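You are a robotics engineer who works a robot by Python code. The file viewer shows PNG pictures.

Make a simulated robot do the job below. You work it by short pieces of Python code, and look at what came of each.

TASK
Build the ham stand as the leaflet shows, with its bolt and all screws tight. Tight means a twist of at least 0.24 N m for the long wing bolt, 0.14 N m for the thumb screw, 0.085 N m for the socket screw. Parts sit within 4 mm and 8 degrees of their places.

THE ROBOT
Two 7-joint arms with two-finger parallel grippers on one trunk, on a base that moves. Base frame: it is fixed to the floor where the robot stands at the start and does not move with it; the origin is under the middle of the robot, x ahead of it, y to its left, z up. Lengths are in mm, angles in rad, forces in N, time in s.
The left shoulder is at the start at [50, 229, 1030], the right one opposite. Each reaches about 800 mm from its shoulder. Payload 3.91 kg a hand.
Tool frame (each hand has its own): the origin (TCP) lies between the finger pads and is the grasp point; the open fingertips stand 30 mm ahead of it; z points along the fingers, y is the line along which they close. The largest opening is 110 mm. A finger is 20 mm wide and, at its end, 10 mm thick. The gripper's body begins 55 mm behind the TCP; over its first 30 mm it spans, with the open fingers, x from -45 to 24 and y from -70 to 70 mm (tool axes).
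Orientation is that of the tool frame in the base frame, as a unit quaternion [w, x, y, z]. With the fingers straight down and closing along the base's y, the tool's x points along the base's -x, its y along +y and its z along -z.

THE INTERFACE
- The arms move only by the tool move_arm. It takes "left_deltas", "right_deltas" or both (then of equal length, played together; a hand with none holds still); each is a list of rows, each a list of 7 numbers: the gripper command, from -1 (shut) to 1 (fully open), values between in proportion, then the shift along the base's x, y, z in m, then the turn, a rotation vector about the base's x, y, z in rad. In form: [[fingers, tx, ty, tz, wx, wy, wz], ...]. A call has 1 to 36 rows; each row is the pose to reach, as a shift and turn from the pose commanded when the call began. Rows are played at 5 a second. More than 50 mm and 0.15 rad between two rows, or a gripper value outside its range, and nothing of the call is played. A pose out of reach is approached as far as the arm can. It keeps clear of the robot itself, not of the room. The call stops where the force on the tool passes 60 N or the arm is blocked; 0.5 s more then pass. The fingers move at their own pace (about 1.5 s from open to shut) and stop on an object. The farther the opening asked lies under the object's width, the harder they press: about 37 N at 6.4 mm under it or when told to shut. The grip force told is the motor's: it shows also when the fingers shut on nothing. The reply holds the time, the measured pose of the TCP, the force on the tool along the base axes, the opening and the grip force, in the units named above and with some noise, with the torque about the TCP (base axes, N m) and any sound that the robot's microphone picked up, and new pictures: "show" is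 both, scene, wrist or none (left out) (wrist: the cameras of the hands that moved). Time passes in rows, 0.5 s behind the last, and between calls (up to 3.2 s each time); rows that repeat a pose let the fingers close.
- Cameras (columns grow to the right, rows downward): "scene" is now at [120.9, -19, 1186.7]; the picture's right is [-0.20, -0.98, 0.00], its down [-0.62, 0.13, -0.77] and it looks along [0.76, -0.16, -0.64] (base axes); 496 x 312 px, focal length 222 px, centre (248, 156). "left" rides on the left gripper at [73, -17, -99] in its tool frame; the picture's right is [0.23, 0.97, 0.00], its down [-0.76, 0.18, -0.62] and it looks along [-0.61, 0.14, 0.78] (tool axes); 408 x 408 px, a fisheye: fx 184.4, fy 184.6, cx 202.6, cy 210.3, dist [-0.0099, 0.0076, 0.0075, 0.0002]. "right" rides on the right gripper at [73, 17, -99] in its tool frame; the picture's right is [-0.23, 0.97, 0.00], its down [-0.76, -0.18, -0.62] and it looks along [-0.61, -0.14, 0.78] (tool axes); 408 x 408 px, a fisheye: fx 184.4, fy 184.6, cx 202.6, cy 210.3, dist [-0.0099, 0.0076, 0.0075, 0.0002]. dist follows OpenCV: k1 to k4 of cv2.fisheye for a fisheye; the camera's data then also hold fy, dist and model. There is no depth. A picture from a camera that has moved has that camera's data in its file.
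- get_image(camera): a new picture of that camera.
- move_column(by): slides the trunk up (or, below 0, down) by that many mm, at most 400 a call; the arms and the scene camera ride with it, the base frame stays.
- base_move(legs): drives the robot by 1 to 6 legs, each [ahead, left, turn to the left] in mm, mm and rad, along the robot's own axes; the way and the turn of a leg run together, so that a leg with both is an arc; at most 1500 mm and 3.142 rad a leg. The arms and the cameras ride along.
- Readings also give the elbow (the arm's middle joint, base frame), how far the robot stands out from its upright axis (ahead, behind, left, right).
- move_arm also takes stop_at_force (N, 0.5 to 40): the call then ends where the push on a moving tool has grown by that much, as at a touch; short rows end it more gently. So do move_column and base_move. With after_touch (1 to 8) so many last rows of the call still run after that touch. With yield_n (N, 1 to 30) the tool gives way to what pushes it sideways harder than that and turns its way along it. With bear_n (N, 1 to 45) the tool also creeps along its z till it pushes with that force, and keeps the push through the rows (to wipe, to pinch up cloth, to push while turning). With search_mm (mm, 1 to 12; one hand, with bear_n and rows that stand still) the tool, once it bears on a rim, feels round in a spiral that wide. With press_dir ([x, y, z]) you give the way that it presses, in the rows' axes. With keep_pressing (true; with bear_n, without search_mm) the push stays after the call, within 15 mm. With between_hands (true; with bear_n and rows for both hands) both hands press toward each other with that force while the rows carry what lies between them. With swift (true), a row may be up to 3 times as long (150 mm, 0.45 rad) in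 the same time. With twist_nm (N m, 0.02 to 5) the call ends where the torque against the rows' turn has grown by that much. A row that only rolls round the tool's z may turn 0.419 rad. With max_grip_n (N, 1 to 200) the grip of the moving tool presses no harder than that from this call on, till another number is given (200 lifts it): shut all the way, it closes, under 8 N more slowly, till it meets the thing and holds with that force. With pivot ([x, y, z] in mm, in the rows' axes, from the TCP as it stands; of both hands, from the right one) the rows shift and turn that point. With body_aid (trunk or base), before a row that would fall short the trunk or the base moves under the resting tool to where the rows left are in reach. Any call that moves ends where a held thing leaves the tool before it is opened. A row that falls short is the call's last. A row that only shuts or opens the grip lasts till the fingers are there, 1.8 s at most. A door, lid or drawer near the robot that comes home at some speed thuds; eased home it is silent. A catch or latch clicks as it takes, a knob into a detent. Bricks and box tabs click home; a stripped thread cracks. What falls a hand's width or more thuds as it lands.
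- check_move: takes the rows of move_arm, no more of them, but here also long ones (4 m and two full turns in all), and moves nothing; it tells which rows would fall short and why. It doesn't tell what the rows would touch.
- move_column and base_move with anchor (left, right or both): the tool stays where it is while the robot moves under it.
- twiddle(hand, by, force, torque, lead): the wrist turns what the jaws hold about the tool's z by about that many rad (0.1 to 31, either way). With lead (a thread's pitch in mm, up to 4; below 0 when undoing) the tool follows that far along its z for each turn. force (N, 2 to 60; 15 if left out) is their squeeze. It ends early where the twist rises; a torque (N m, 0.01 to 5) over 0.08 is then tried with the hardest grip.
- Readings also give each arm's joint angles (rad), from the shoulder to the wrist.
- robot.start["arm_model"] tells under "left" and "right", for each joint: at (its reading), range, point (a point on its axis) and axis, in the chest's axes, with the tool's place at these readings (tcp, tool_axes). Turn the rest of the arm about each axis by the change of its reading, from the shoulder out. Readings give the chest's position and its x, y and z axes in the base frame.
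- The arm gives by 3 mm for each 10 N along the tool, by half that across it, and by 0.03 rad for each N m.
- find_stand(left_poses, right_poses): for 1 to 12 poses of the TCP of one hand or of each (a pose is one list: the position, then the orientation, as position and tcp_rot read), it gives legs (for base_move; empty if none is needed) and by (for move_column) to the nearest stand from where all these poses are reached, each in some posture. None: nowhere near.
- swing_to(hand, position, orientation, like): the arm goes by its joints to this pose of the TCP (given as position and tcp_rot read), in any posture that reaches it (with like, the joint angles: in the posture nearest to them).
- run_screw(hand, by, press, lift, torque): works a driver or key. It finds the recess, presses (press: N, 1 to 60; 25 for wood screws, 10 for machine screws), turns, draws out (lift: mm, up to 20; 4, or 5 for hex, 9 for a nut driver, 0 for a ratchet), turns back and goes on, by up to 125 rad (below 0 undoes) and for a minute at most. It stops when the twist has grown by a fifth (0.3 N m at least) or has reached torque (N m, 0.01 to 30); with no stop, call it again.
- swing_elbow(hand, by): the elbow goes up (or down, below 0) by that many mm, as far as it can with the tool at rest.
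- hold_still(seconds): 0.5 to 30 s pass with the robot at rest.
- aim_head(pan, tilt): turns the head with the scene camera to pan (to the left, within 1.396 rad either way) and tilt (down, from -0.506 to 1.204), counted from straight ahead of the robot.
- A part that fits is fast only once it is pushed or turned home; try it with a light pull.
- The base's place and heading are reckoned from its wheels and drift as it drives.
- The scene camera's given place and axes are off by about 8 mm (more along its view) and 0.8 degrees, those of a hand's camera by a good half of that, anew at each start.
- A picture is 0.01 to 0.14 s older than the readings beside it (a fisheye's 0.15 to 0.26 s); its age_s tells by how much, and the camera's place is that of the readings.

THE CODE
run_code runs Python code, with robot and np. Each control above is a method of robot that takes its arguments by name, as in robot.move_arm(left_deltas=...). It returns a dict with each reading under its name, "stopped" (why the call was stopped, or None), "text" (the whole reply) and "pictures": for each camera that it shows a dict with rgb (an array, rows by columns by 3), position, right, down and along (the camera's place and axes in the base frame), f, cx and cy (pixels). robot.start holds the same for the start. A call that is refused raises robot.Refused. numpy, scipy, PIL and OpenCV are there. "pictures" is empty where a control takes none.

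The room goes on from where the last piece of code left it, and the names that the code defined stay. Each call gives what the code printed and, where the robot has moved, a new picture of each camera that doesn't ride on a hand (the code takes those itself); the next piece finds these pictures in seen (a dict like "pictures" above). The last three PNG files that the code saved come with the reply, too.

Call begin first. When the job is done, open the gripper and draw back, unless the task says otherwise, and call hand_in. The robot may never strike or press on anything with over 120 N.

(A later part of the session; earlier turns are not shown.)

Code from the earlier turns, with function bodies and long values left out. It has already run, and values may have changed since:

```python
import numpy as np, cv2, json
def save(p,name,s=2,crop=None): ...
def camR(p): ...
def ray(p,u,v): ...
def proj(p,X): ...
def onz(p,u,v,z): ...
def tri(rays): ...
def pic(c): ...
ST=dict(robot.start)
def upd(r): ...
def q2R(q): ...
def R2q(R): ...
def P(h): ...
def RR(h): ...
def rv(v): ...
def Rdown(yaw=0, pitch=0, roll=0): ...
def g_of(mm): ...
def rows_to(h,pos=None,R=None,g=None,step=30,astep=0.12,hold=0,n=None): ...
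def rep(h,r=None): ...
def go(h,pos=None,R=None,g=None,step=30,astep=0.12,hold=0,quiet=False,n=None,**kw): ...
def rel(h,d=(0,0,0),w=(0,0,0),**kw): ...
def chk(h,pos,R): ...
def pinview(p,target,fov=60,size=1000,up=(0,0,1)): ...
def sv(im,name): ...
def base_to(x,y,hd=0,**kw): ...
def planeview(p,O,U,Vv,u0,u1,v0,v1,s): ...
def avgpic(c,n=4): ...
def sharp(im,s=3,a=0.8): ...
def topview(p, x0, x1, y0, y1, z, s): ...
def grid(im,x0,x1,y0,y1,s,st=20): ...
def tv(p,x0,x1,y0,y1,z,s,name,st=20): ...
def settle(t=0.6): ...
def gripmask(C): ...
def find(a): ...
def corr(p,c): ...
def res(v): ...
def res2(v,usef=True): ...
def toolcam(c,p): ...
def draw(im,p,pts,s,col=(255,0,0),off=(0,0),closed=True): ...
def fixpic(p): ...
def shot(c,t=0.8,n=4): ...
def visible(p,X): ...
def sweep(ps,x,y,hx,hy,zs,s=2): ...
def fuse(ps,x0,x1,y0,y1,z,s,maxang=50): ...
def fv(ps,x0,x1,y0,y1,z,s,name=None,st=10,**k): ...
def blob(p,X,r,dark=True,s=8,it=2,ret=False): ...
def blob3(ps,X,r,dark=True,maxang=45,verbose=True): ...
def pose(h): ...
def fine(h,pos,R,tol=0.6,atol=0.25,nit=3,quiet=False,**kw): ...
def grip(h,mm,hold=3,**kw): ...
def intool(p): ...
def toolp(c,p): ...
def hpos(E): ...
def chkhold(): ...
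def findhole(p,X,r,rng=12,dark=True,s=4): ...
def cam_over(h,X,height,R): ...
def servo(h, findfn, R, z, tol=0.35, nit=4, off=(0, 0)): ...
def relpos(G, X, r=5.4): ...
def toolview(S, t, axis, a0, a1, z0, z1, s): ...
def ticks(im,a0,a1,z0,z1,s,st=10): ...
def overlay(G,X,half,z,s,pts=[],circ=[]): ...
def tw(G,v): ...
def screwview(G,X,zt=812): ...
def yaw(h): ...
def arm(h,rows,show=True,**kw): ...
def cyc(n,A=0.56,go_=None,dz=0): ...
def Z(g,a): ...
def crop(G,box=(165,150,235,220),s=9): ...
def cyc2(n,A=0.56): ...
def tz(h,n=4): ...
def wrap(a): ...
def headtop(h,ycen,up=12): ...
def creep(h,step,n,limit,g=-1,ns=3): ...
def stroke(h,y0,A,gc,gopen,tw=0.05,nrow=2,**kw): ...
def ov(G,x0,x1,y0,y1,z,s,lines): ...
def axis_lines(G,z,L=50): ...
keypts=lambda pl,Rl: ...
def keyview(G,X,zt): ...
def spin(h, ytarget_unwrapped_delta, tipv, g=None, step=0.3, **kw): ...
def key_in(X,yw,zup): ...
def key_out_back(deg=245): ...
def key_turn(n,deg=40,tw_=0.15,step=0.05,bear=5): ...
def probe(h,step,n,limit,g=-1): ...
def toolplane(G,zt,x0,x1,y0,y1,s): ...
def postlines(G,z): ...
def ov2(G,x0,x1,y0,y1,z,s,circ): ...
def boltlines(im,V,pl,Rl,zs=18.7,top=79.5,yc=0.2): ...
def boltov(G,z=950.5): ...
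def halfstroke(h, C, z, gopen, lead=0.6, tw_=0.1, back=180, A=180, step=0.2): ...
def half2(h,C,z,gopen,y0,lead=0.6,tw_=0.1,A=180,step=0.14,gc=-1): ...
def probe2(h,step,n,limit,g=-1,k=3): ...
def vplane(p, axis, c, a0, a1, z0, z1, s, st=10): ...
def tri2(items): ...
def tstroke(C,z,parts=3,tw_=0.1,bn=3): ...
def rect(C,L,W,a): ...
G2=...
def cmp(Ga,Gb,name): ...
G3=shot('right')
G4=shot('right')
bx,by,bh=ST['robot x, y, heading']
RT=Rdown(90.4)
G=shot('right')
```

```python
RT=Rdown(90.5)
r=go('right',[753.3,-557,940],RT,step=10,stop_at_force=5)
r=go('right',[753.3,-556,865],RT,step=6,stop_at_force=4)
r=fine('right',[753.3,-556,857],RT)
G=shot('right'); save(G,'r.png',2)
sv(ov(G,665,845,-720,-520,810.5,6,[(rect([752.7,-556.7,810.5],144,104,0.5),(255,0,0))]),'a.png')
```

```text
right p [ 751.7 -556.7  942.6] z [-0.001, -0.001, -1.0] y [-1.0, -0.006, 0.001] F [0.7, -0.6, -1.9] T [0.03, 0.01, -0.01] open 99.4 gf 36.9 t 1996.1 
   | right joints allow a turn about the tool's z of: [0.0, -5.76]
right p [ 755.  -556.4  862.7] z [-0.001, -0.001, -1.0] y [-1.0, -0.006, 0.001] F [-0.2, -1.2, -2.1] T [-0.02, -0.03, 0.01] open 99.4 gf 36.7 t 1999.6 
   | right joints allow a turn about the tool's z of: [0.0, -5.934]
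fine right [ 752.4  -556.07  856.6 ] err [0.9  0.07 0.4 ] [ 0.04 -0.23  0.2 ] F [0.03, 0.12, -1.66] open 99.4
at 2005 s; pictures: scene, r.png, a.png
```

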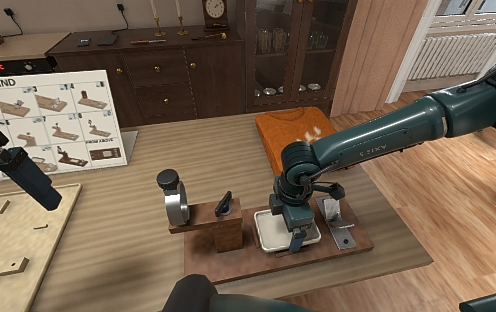

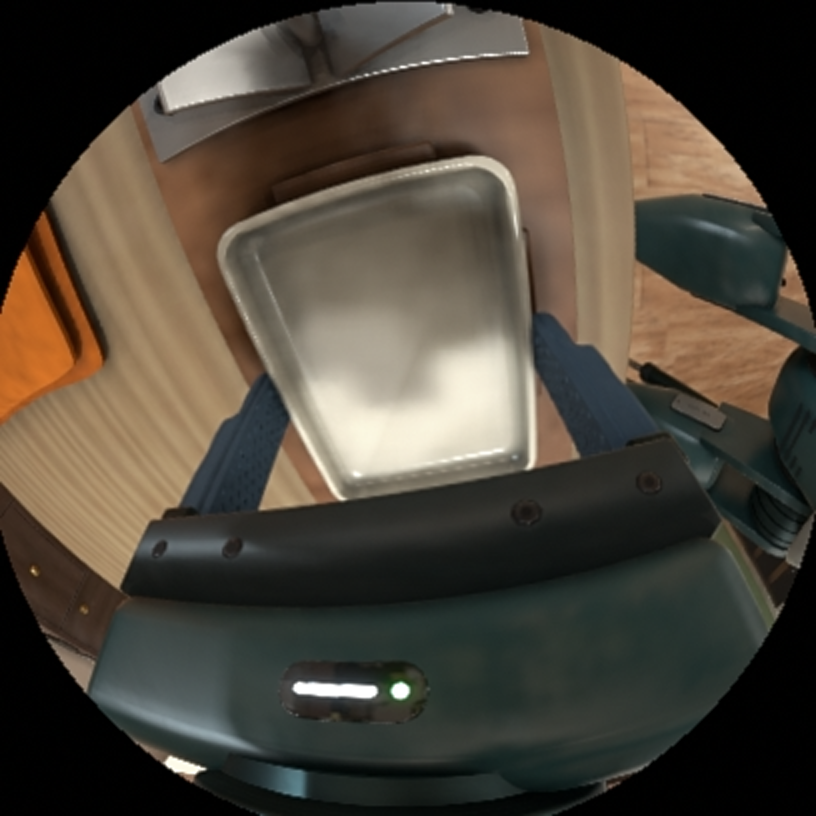

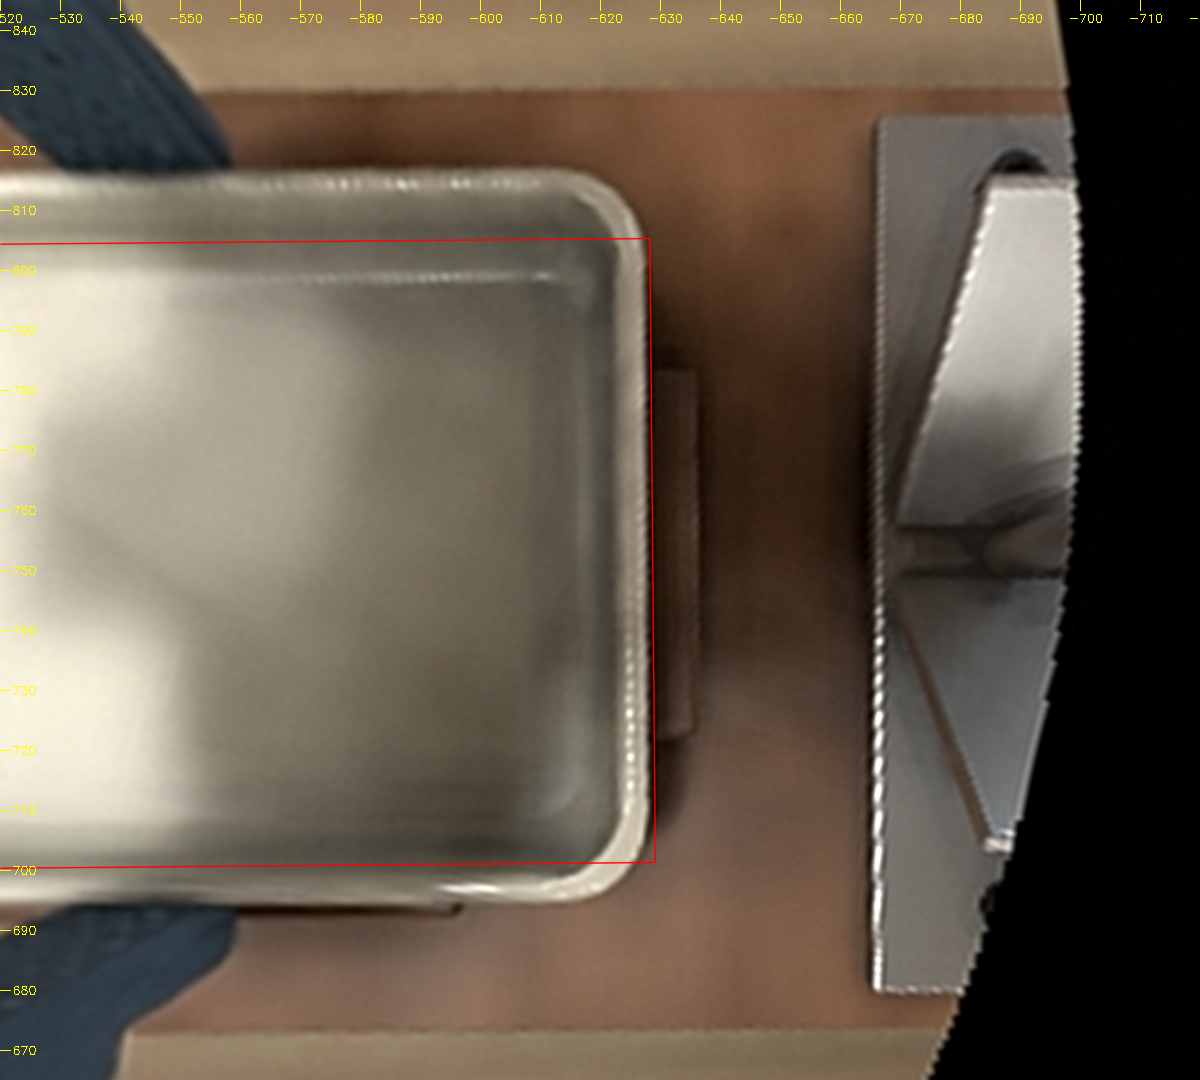

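```python
r=go('right',[753.0,-556.2,840],RT,step=1,stop_at_force=4)
r=settle(0.8); print(r['right_mean force'],P('right'))
```

```text
right p [ 754.9 -556.   846.9] z [-0.004, -0.001, -1.0] y [-1.0, -0.006, 0.004] F [0.8, -0.1, -1.4] T [0.05, 0.03, 0.01] open 99.4 gf 36.8 t 2008.5 STOP: stopped in row 14 (right hand): the force on the tool changed by as much as was asked; the commanded pose now lies on the row's line, as far along as the tool got
   | right joints allow a turn about the tool's z of: [0.0, -5.934]
   | stopped in row 14 (right hand): the force on the tool changed by as much as was asked; the commanded pose now lies on the row's line, as far along as the tool got
[-0.41, -0.02, -1.68] [ 754.9 -556.   846.9]
at 2009 s; pictures: scene
```

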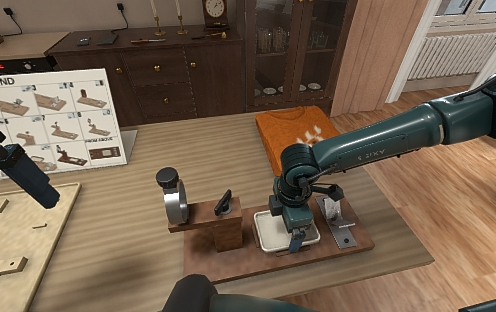

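```python
r=rel('right',(-1.8,0,0.5),step=0.6,stop_at_force=5)
r=settle(0.8); print(r['right_mean force'],P('right'))
r=rel('right',(0,0,-6),step=0.6,stop_at_force=5)
r=settle(0.8); print(r['right_mean force'],P('right'))
G=shot('right'); cmp(G2,G,'b.png')
sv(ov(G,665,845,-720,-460,824,5,[(rect([752.7,-556.7,824],140,100,0.5),(255,0,0))]),'a.png')
```

```text
right p [ 755.1 -556.8  846.3] z [-0.004, -0.001, -1.0] y [-1.0, -0.006, 0.004] F [0.1, -0.8, -2.1] T [0.02, 0.0, -0.02] open 99.4 gf 37.1 t 2010.3 
   | right joints allow a turn about the tool's z of: [0.0, -5.934]
[0.17, -0.22, -1.94] [ 755.1 -556.8  846.2]
right p [ 754.1 -556.7  846.2] z [0.003, 0.003, -1.0] y [-1.0, -0.013, -0.003] F [0.0, -0.3, 0.7] T [-0.07, 0.06, -0.02] open 99.4 gf 36.2 t 2013.0 STOP: stopped in row 7 (right hand): the force on the tool changed by as much as was asked; the commanded pose now lies on the row's line, as far along as the tool got
   | right joints allow a turn about the tool's z of: [0.0, -5.934]
   | stopped in row 7 (right hand): the force on the tool changed by as much as was asked; the commanded pose now lies on the row's line, as far along as the tool got
[-0.31, 0.12, -0.14] [ 754.1 -556.7  846.2]
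at 2015 s; pictures: scene, b.png, a.png
```

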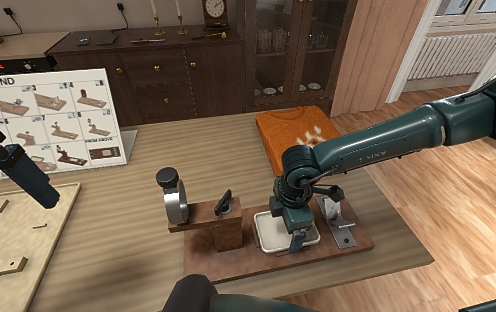

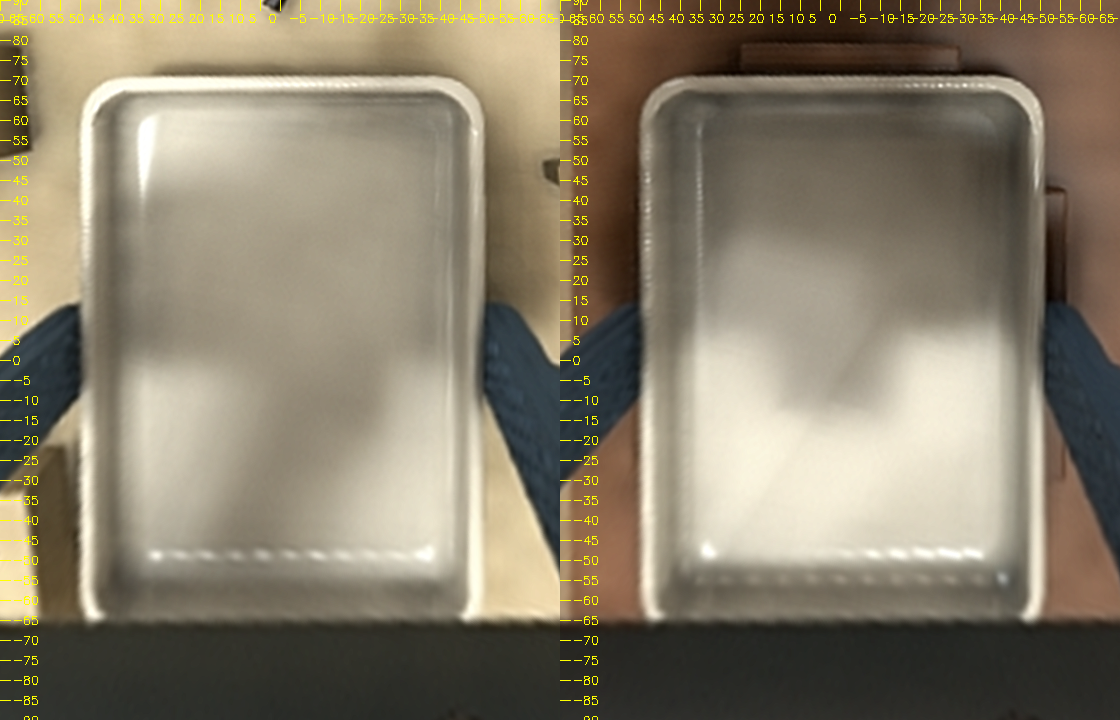

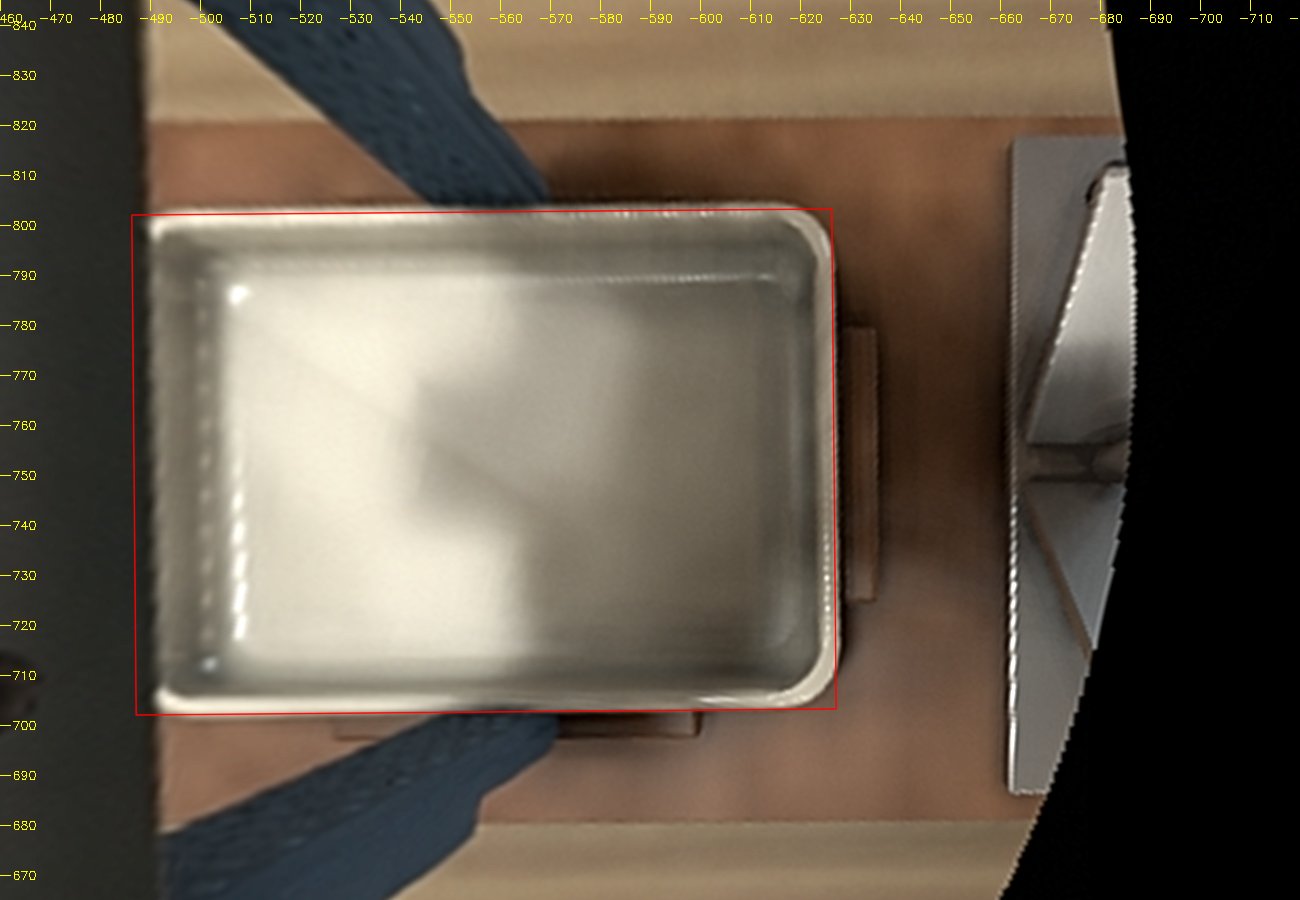

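```python
r=grip('right',110)
r=rel('right',(0,0,22),step=2,stop_at_force=3)
r=go('right',[765,-540,930],RT,step=10)
G=shot('right'); 
sv(ov(G,665,845,-720,-440,824,5,[(rect([752.7,-556.7,824],140,100,0.5),(255,0,0))]),'a.png')
r=go('right',[753,-560,1130],RT,step=20)
r=spin('right',270,[0,0,0])
print(chk('right',[640,-556,900],Rdown(0,35)))
G5=shot('right'); save(G5,'r.png',2)
```

```text
right p [ 754.1 -556.7  846.2] z [0.003, 0.003, -1.0] y [-1.0, -0.013, -0.003] F [-0.3, -0.7, -0.4] T [-0.01, 0.0, 0.04] open 110.1 gf 0.0 t 2015.8 
   | right joints allow a turn about the tool's z of: [0.0, -5.934]
right p [ 754.4 -556.8  866.3] z [0.004, 0.004, -1.0] y [-1.0, -0.013, -0.004] F [0.1, -0.1, 0.5] T [0.0, -0.01, -0.01] open 110.1 gf 0.1 t 2018.4 
   | right joints allow a turn about the tool's z of: [0.0, -5.934]
right p [ 762.8 -539.6  931.3] z [0.001, -0.004, -1.0] y [-1.0, -0.011, -0.001] F [1.1, 0.3, -0.4] T [-0.01, 0.03, -0.02] open 110.1 gf 0.0 t 2020.2 
   | right joints allow a turn about the tool's z of: [0.0, -5.934]
right p [ 753.2 -560.  1131. ] z [-0.004, -0.001, -1.0] y [-1.0, -0.006, 0.004] F [0.3, -0.2, 0.1] T [-0.04, 0.01, -0.01] open 110.1 gf 0.0 t 2023.8 
   | right joints allow a turn about the tool's z of: [0.175, -5.934]
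right p [ 753.9 -559.5 1129.6] z [0.002, 0.006, -1.0] y [-0.004, 1.0, 0.006] F [0.3, 0.3, 0.0] T [-0.03, 0.01, -0.03] open 110.1 gf 0.1 t 2027.4 
   | right joints allow a turn about the tool's z of: [5.236, -1.222]
   yaw 0.2 
right hand would fall short: row 2, 3 (row 2: joint 4 at its end (1 is at the shoulder); short by 60.0 mm and 0.14 rad; the last pose is in reach with the trunk moved by -350.0 mm; with body_aid the robot looks for a place from which the rows are in reach)
None
at 2028 s; pictures: scene, a.png, r.png
```

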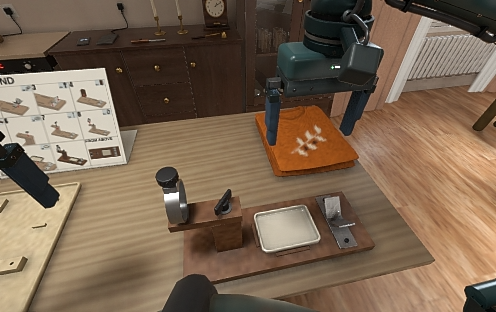

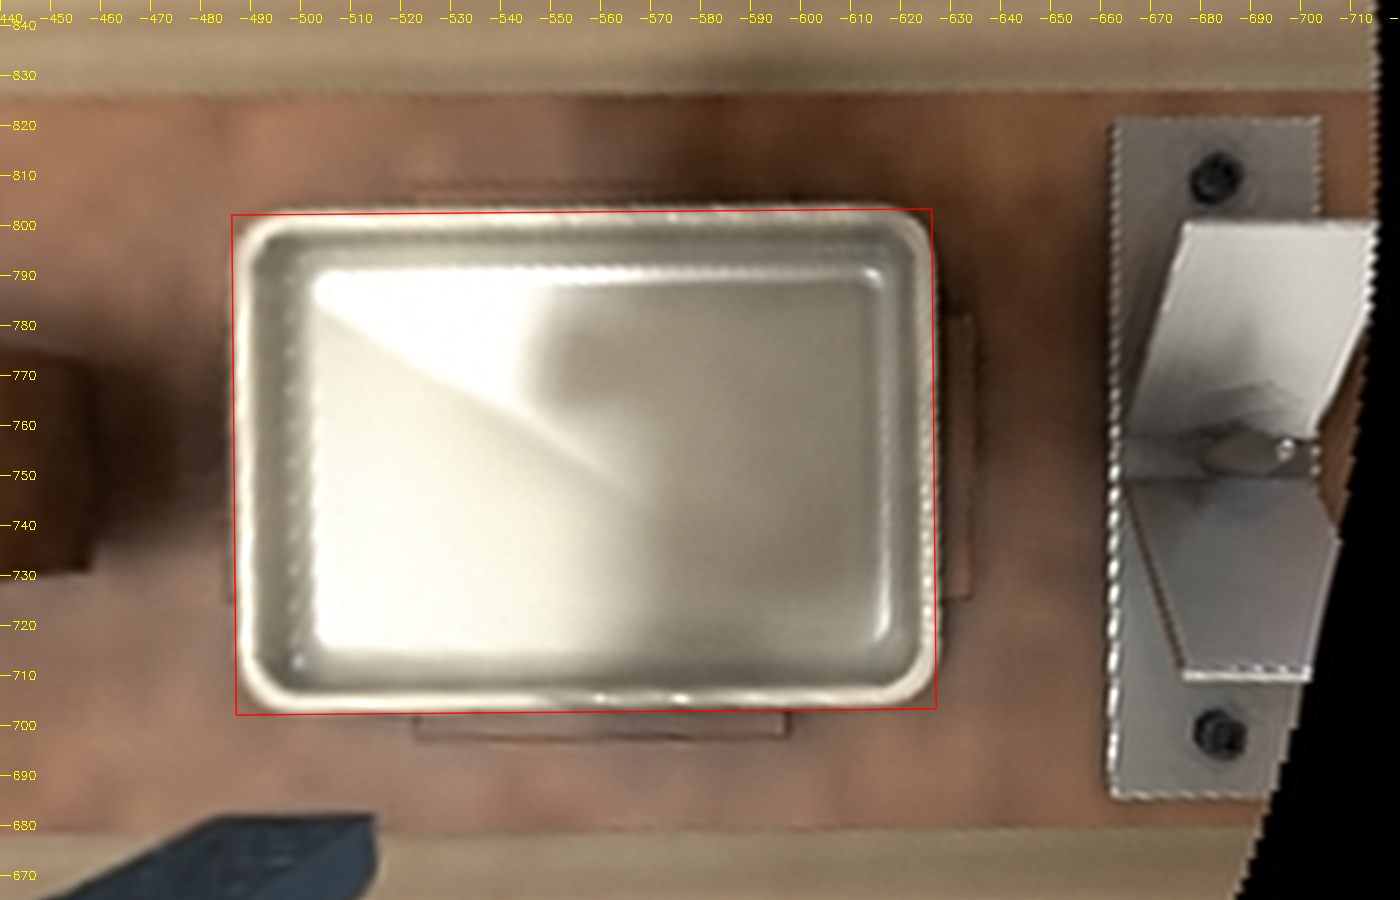

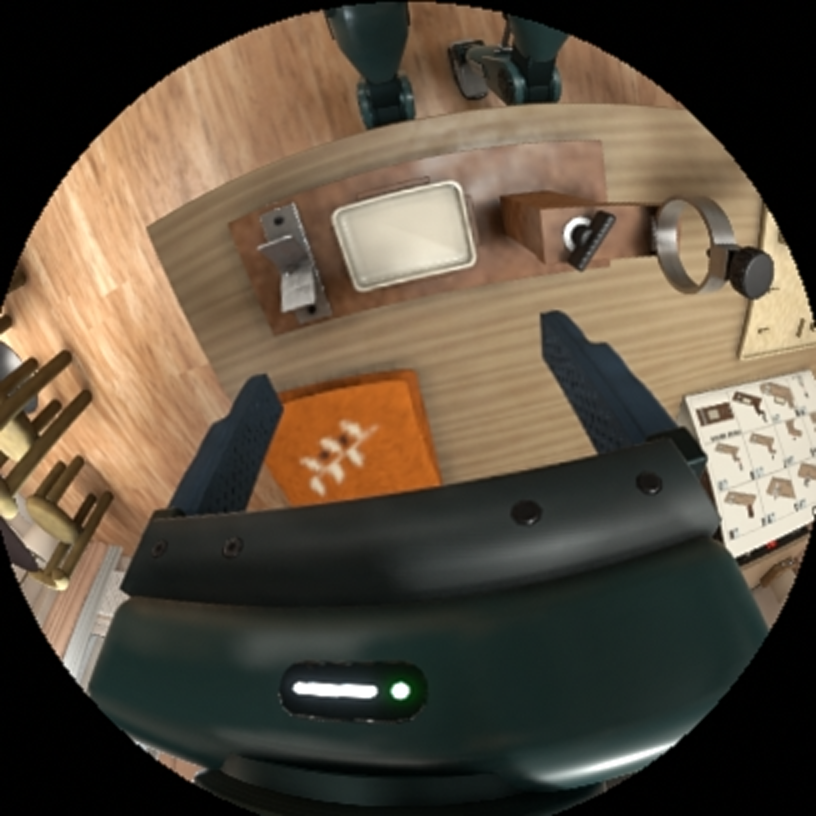

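```python
r=go('right',[740,-600,1100],Rdown(0),step=20)
r=upd(robot.base_move(legs=[[-130,0,0]]))
print(ST['robot x, y, heading']); rep('right')
print(chk('right',[630,-590,880],Rdown(0,35)))
r=go('right',[620,-590,980],Rdown(0,25),step=20)
r=go('right',[630,-590,880],Rdown(0,35),step=12,stop_at_force=6)
G=shot('right'); save(G,'r.png',2); print(G['position'])
V=pinview(G,[740,-590,815],fov=70,size=1500); sv(sharp(V['rgb'][450:1050],3,0.7),'a.png')
```

```text
right p [ 740.9 -600.6 1099.1] z [0.002, 0.004, -1.0] y [-0.002, 1.0, 0.004] F [-0.2, -0.7, 0.3] T [-0.03, 0.01, 0.03] open 110.1 gf 0.0 t 2029.2 
   | right joints allow a turn about the tool's z of: [5.061, -1.047]
[259.3, -399.5, 0.0]
right p [ 608.2 -600.1 1100.5] z [0.002, 0.002, -1.0] y [-0.0, 1.0, 0.002] F [-0.2, -0.2, -0.9] T [-0.01, -0.02, -0.01] open 110.1 gf 0.1 t 2030.8 
every row is in reach
None
right p [ 619.7 -589.2  979.3] z [0.425, -0.0, -0.905] y [0.002, 1.0, 0.0] F [-0.2, 0.0, 0.5] T [0.0, 0.02, 0.0] open 110.1 gf 0.0 t 2032.5 
   | right joints allow a turn about the tool's z of: [5.061, -1.396]
right p [ 629.1 -589.7  878.8] z [0.564, -0.002, -0.826] y [0.001, 1.0, -0.002] F [-0.2, -0.5, 0.4] T [-0.03, 0.01, 0.01] open 110.1 gf 0.2 t 2037.0 
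   | right joints allow a turn about the tool's z of: [5.061, -1.92]
[ 517.03 -571.24  920.56]
at 2038 s; pictures: scene, r.png, a.png
```

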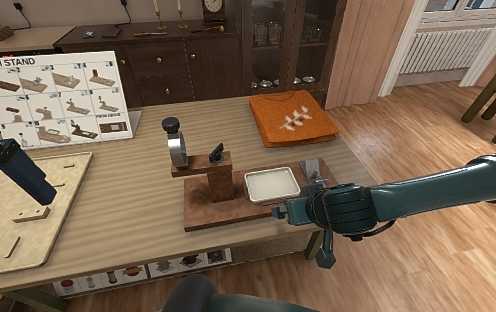

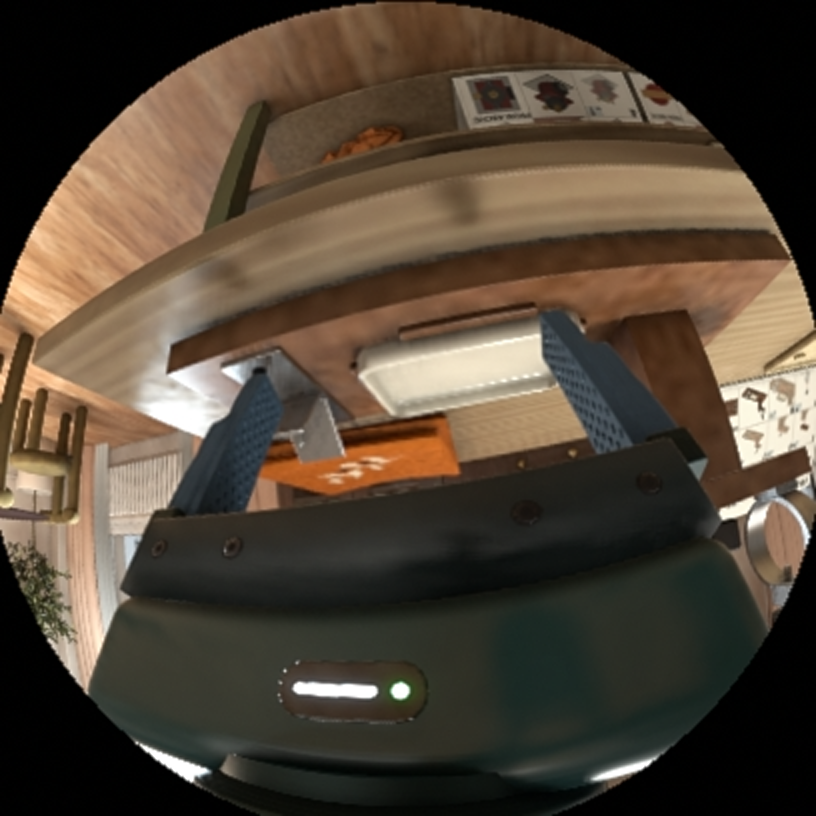

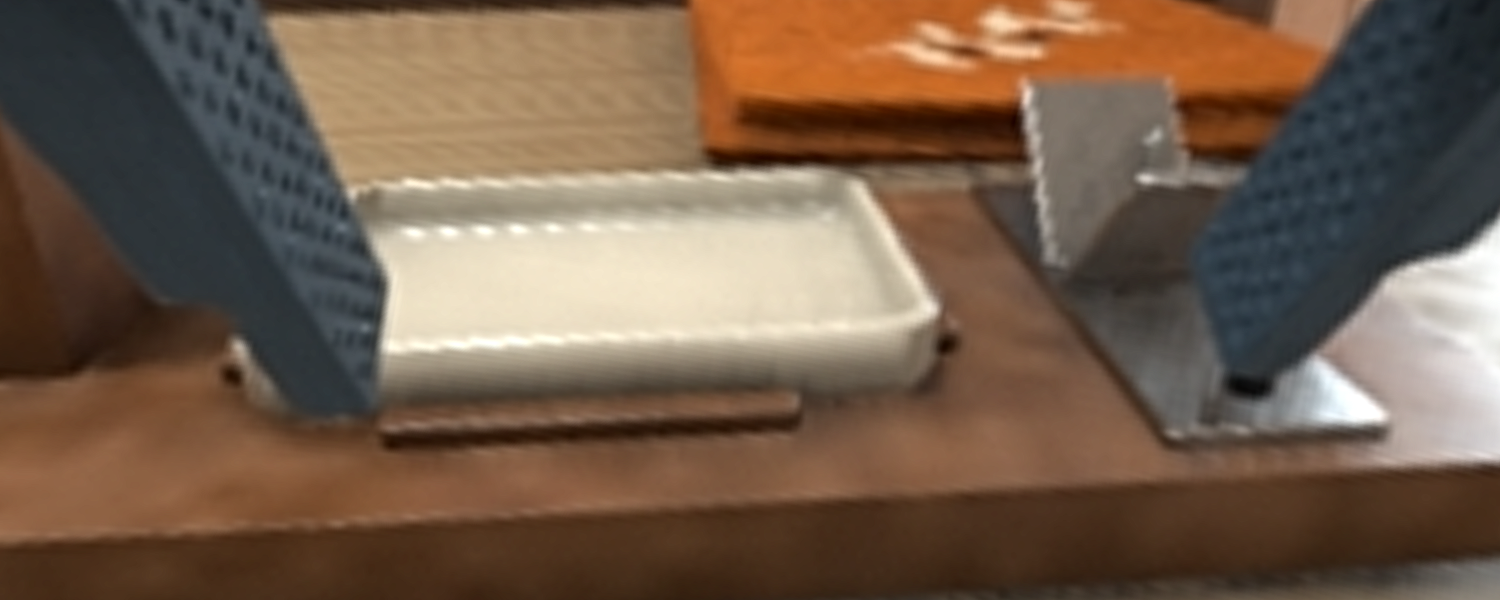

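```python
d=ray(G,np.array([280,48])) if False else None
V=pinview(G,[800,-350,420],fov=60,size=1100); sv(sharp(V['rgb'],3,0.7),'a.png')
r=go('right',[600,-420,960],Rdown(0,45),step=15,stop_at_force=6)
G6=shot('right'); V=pinview(G6,[745,-400,920],fov=80,size=1200); sv(sharp(V['rgb'],3,0.7),'b.png'); save(G6,'r.png',2)
```

```text
right p [ 599.5 -420.3  961.4] z [0.712, 0.007, -0.702] y [-0.009, 1.0, 0.001] F [-1.2, -0.2, 0.2] T [0.02, -0.01, 0.01] open 110.1 gf 0.1 t 2045.8 
   | right joints allow a turn about the tool's z of: [4.189, -2.618]
at 2047 s; pictures: scene, a.png, b.png, r.png
```

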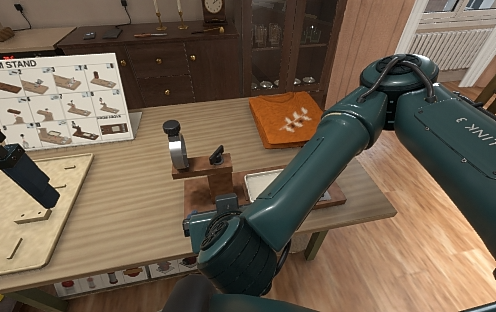

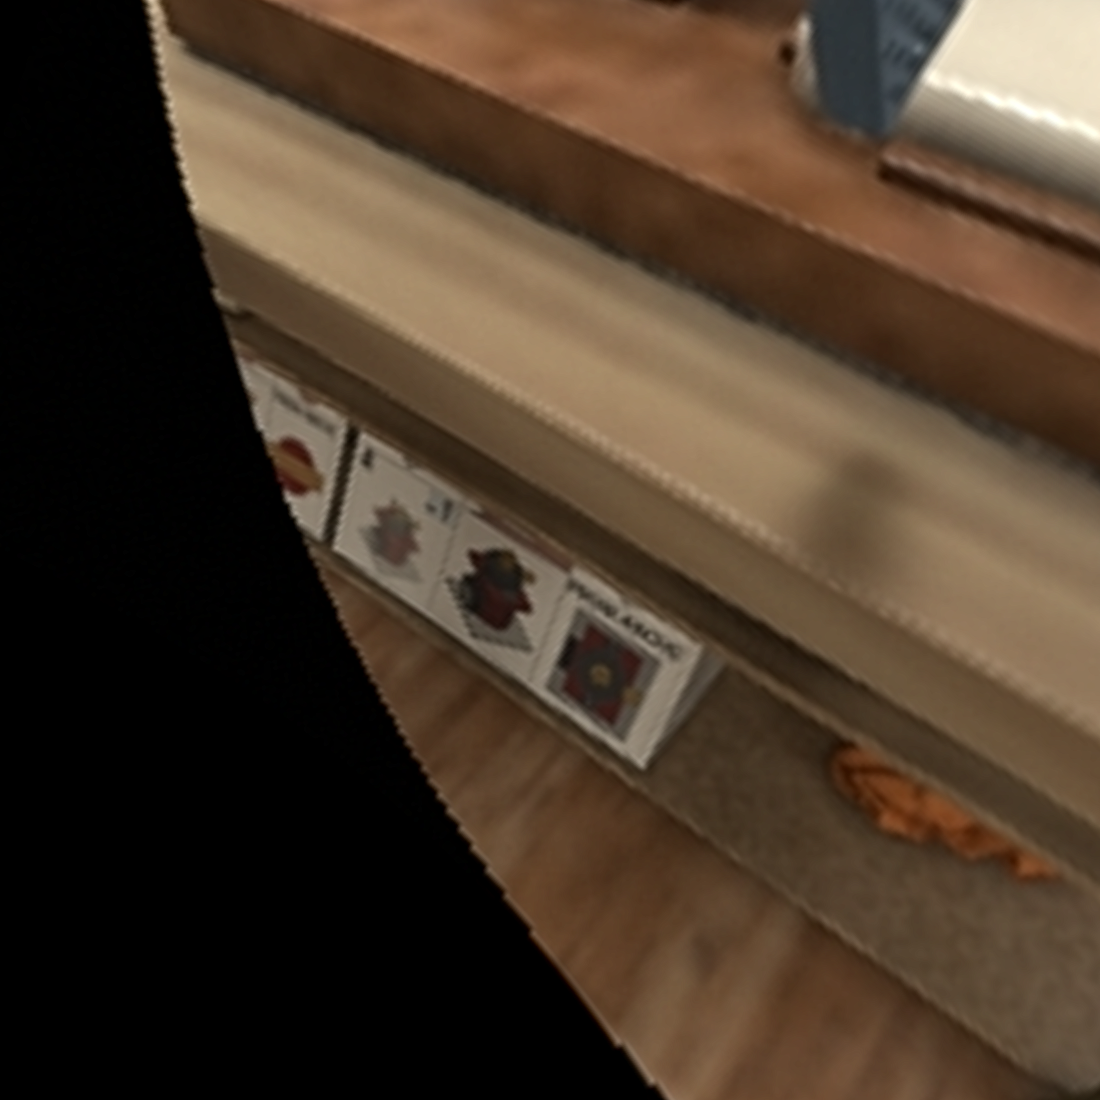

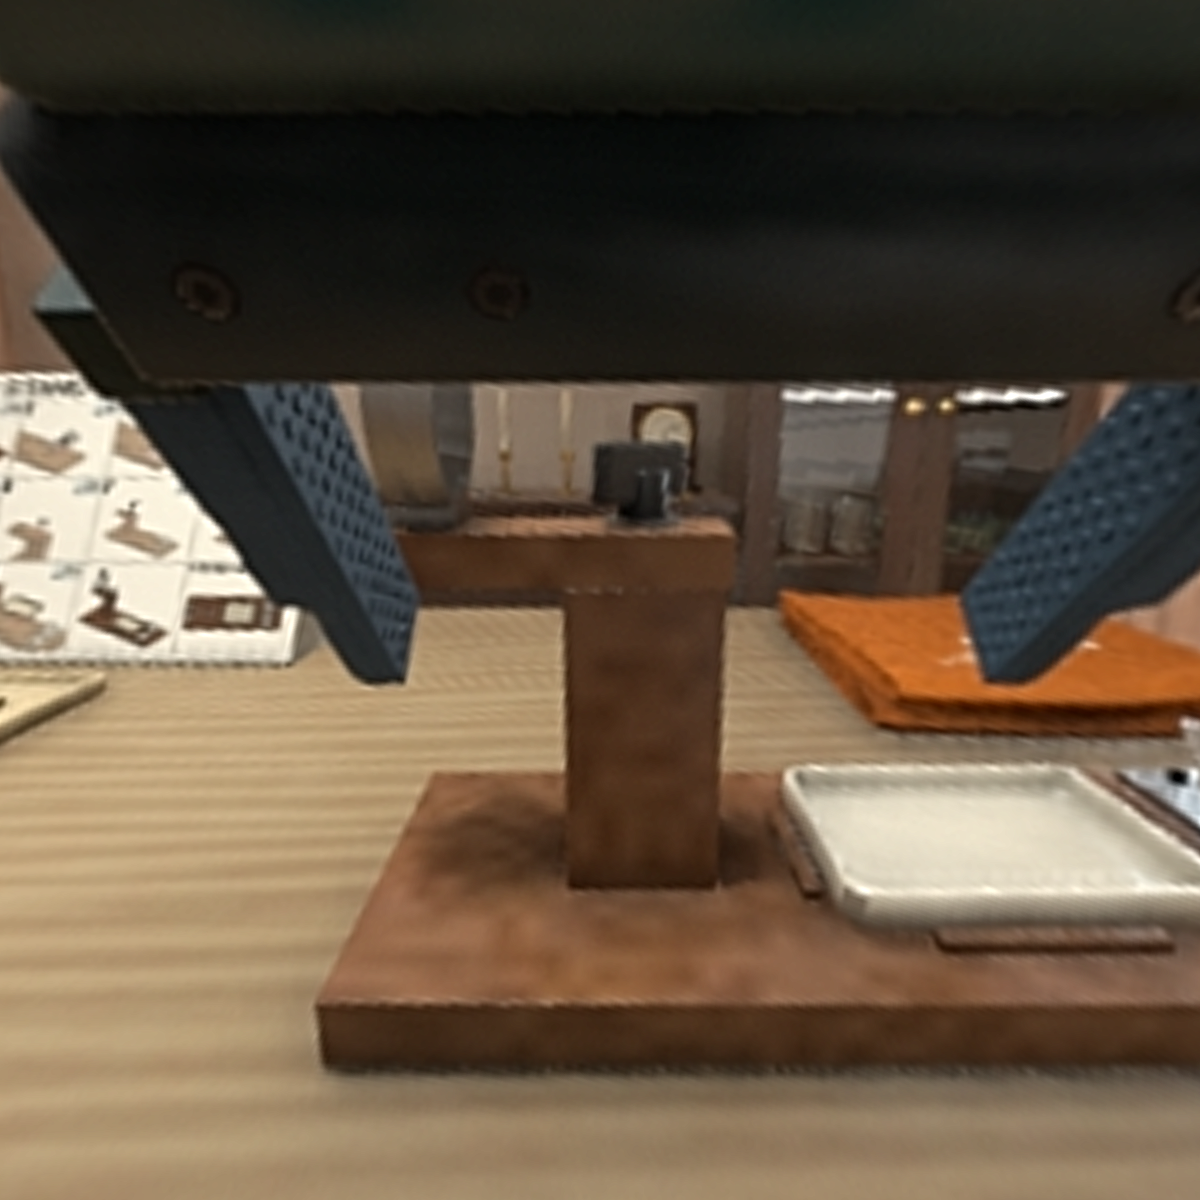

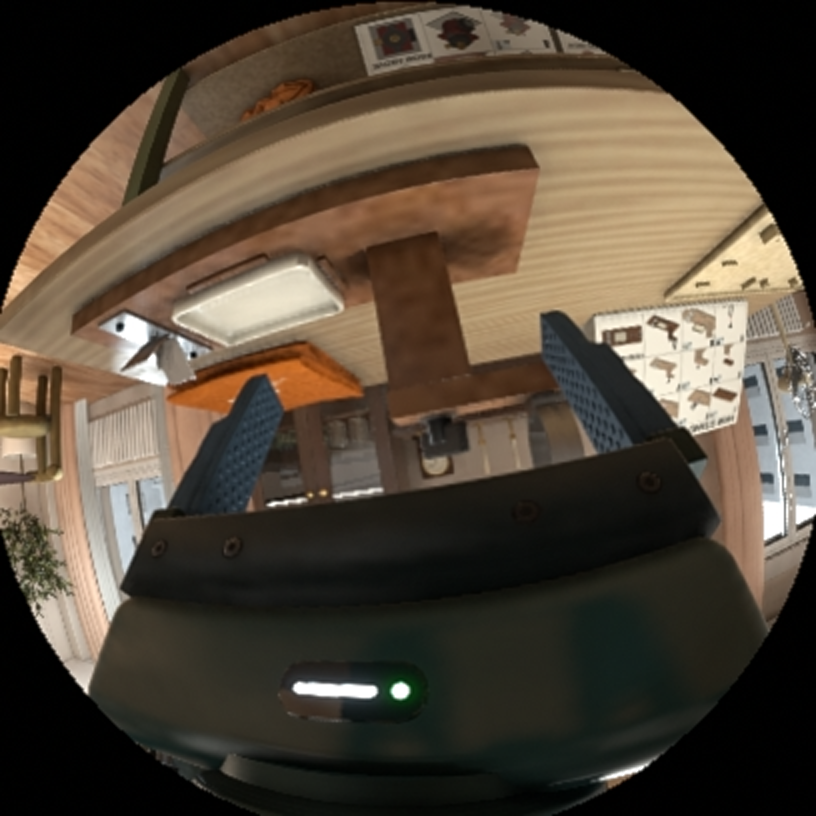

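```python
r=go('right',[580,-520,1050],Rdown(0,20),step=20)
r=go('right',[590,-660,1100],Rdown(0,0),step=20)
r=upd(robot.base_move(legs=[[-100,120,0]]))
r=upd(robot.aim_head(pan=0.0,tilt=0.55))
rep('right'); rep('left')
S=shot('scene'); sv(cv2.resize(S['rgb'],None,fx=3,fy=3,interpolation=cv2.INTER_CUBIC),'a.png')
```

```text
right p [ 579.2 -521.1 1050.5] z [0.343, 0.0, -0.939] y [0.0, 1.0, 0.0] F [0.4, 0.1, -0.3] T [0.01, -0.02, 0.04] open 110.1 gf 0.0 t 2048.5 
   | right joints allow a turn about the tool's z of: [4.363, -1.571]
right p [ 592.1 -658.3 1098.8] z [-0.0, -0.004, -1.0] y [0.002, 1.0, -0.004] F [0.4, -0.1, 0.4] T [-0.01, 0.02, -0.01] open 110.1 gf 0.0 t 2050.6 
   | right joints allow a turn about the tool's z of: [5.061, -0.873]
right p [ 491.9 -536.8 1099. ] z [-0.002, -0.006, -1.0] y [0.004, 1.0, -0.006] F [-1.0, 0.1, 0.2] T [-0.02, -0.01, -0.03] open 110.1 gf 0.1 t 2053.7 
left p [ 477.4  -29.1 1118.7] z [0.002, -0.002, -1.0] y [-0.004, 1.0, -0.002] F [0.4, -0.4, 0.1] T [0.0, -0.01, 0.03] open 110.0 gf 0.0 t 2053.7
at 2054 s; pictures: scene, a.png
```

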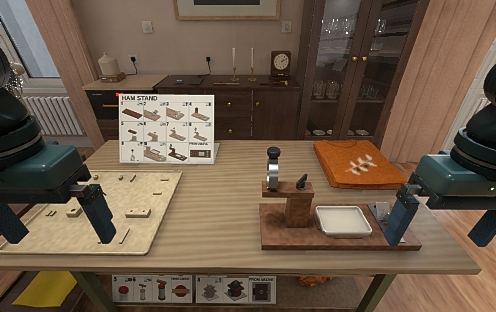

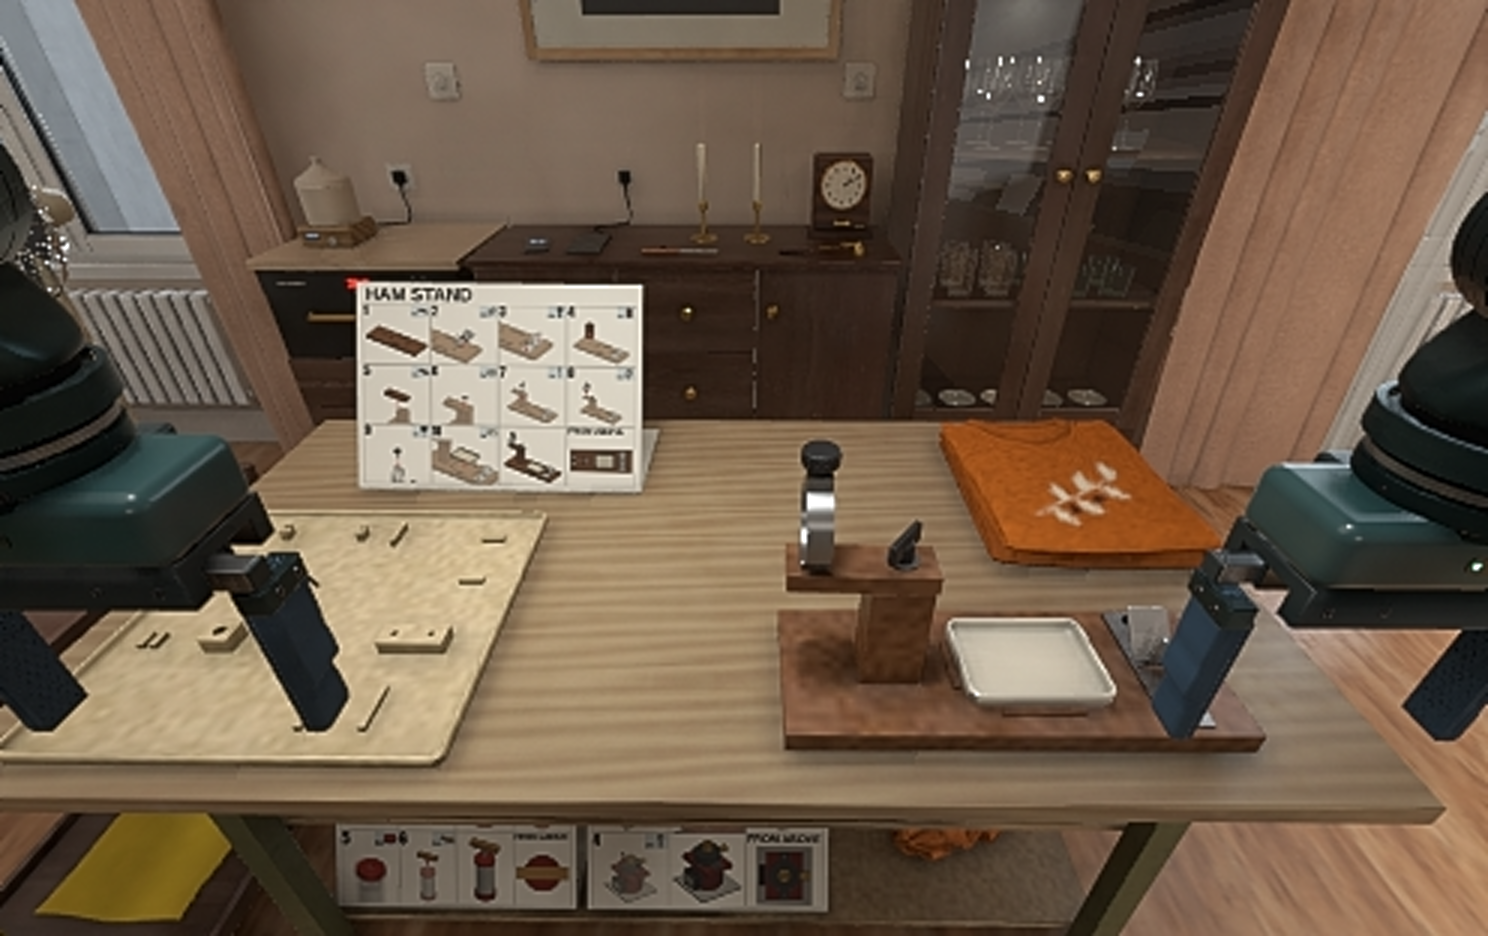

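Request:
hand_in()

```text
Handed in.
```

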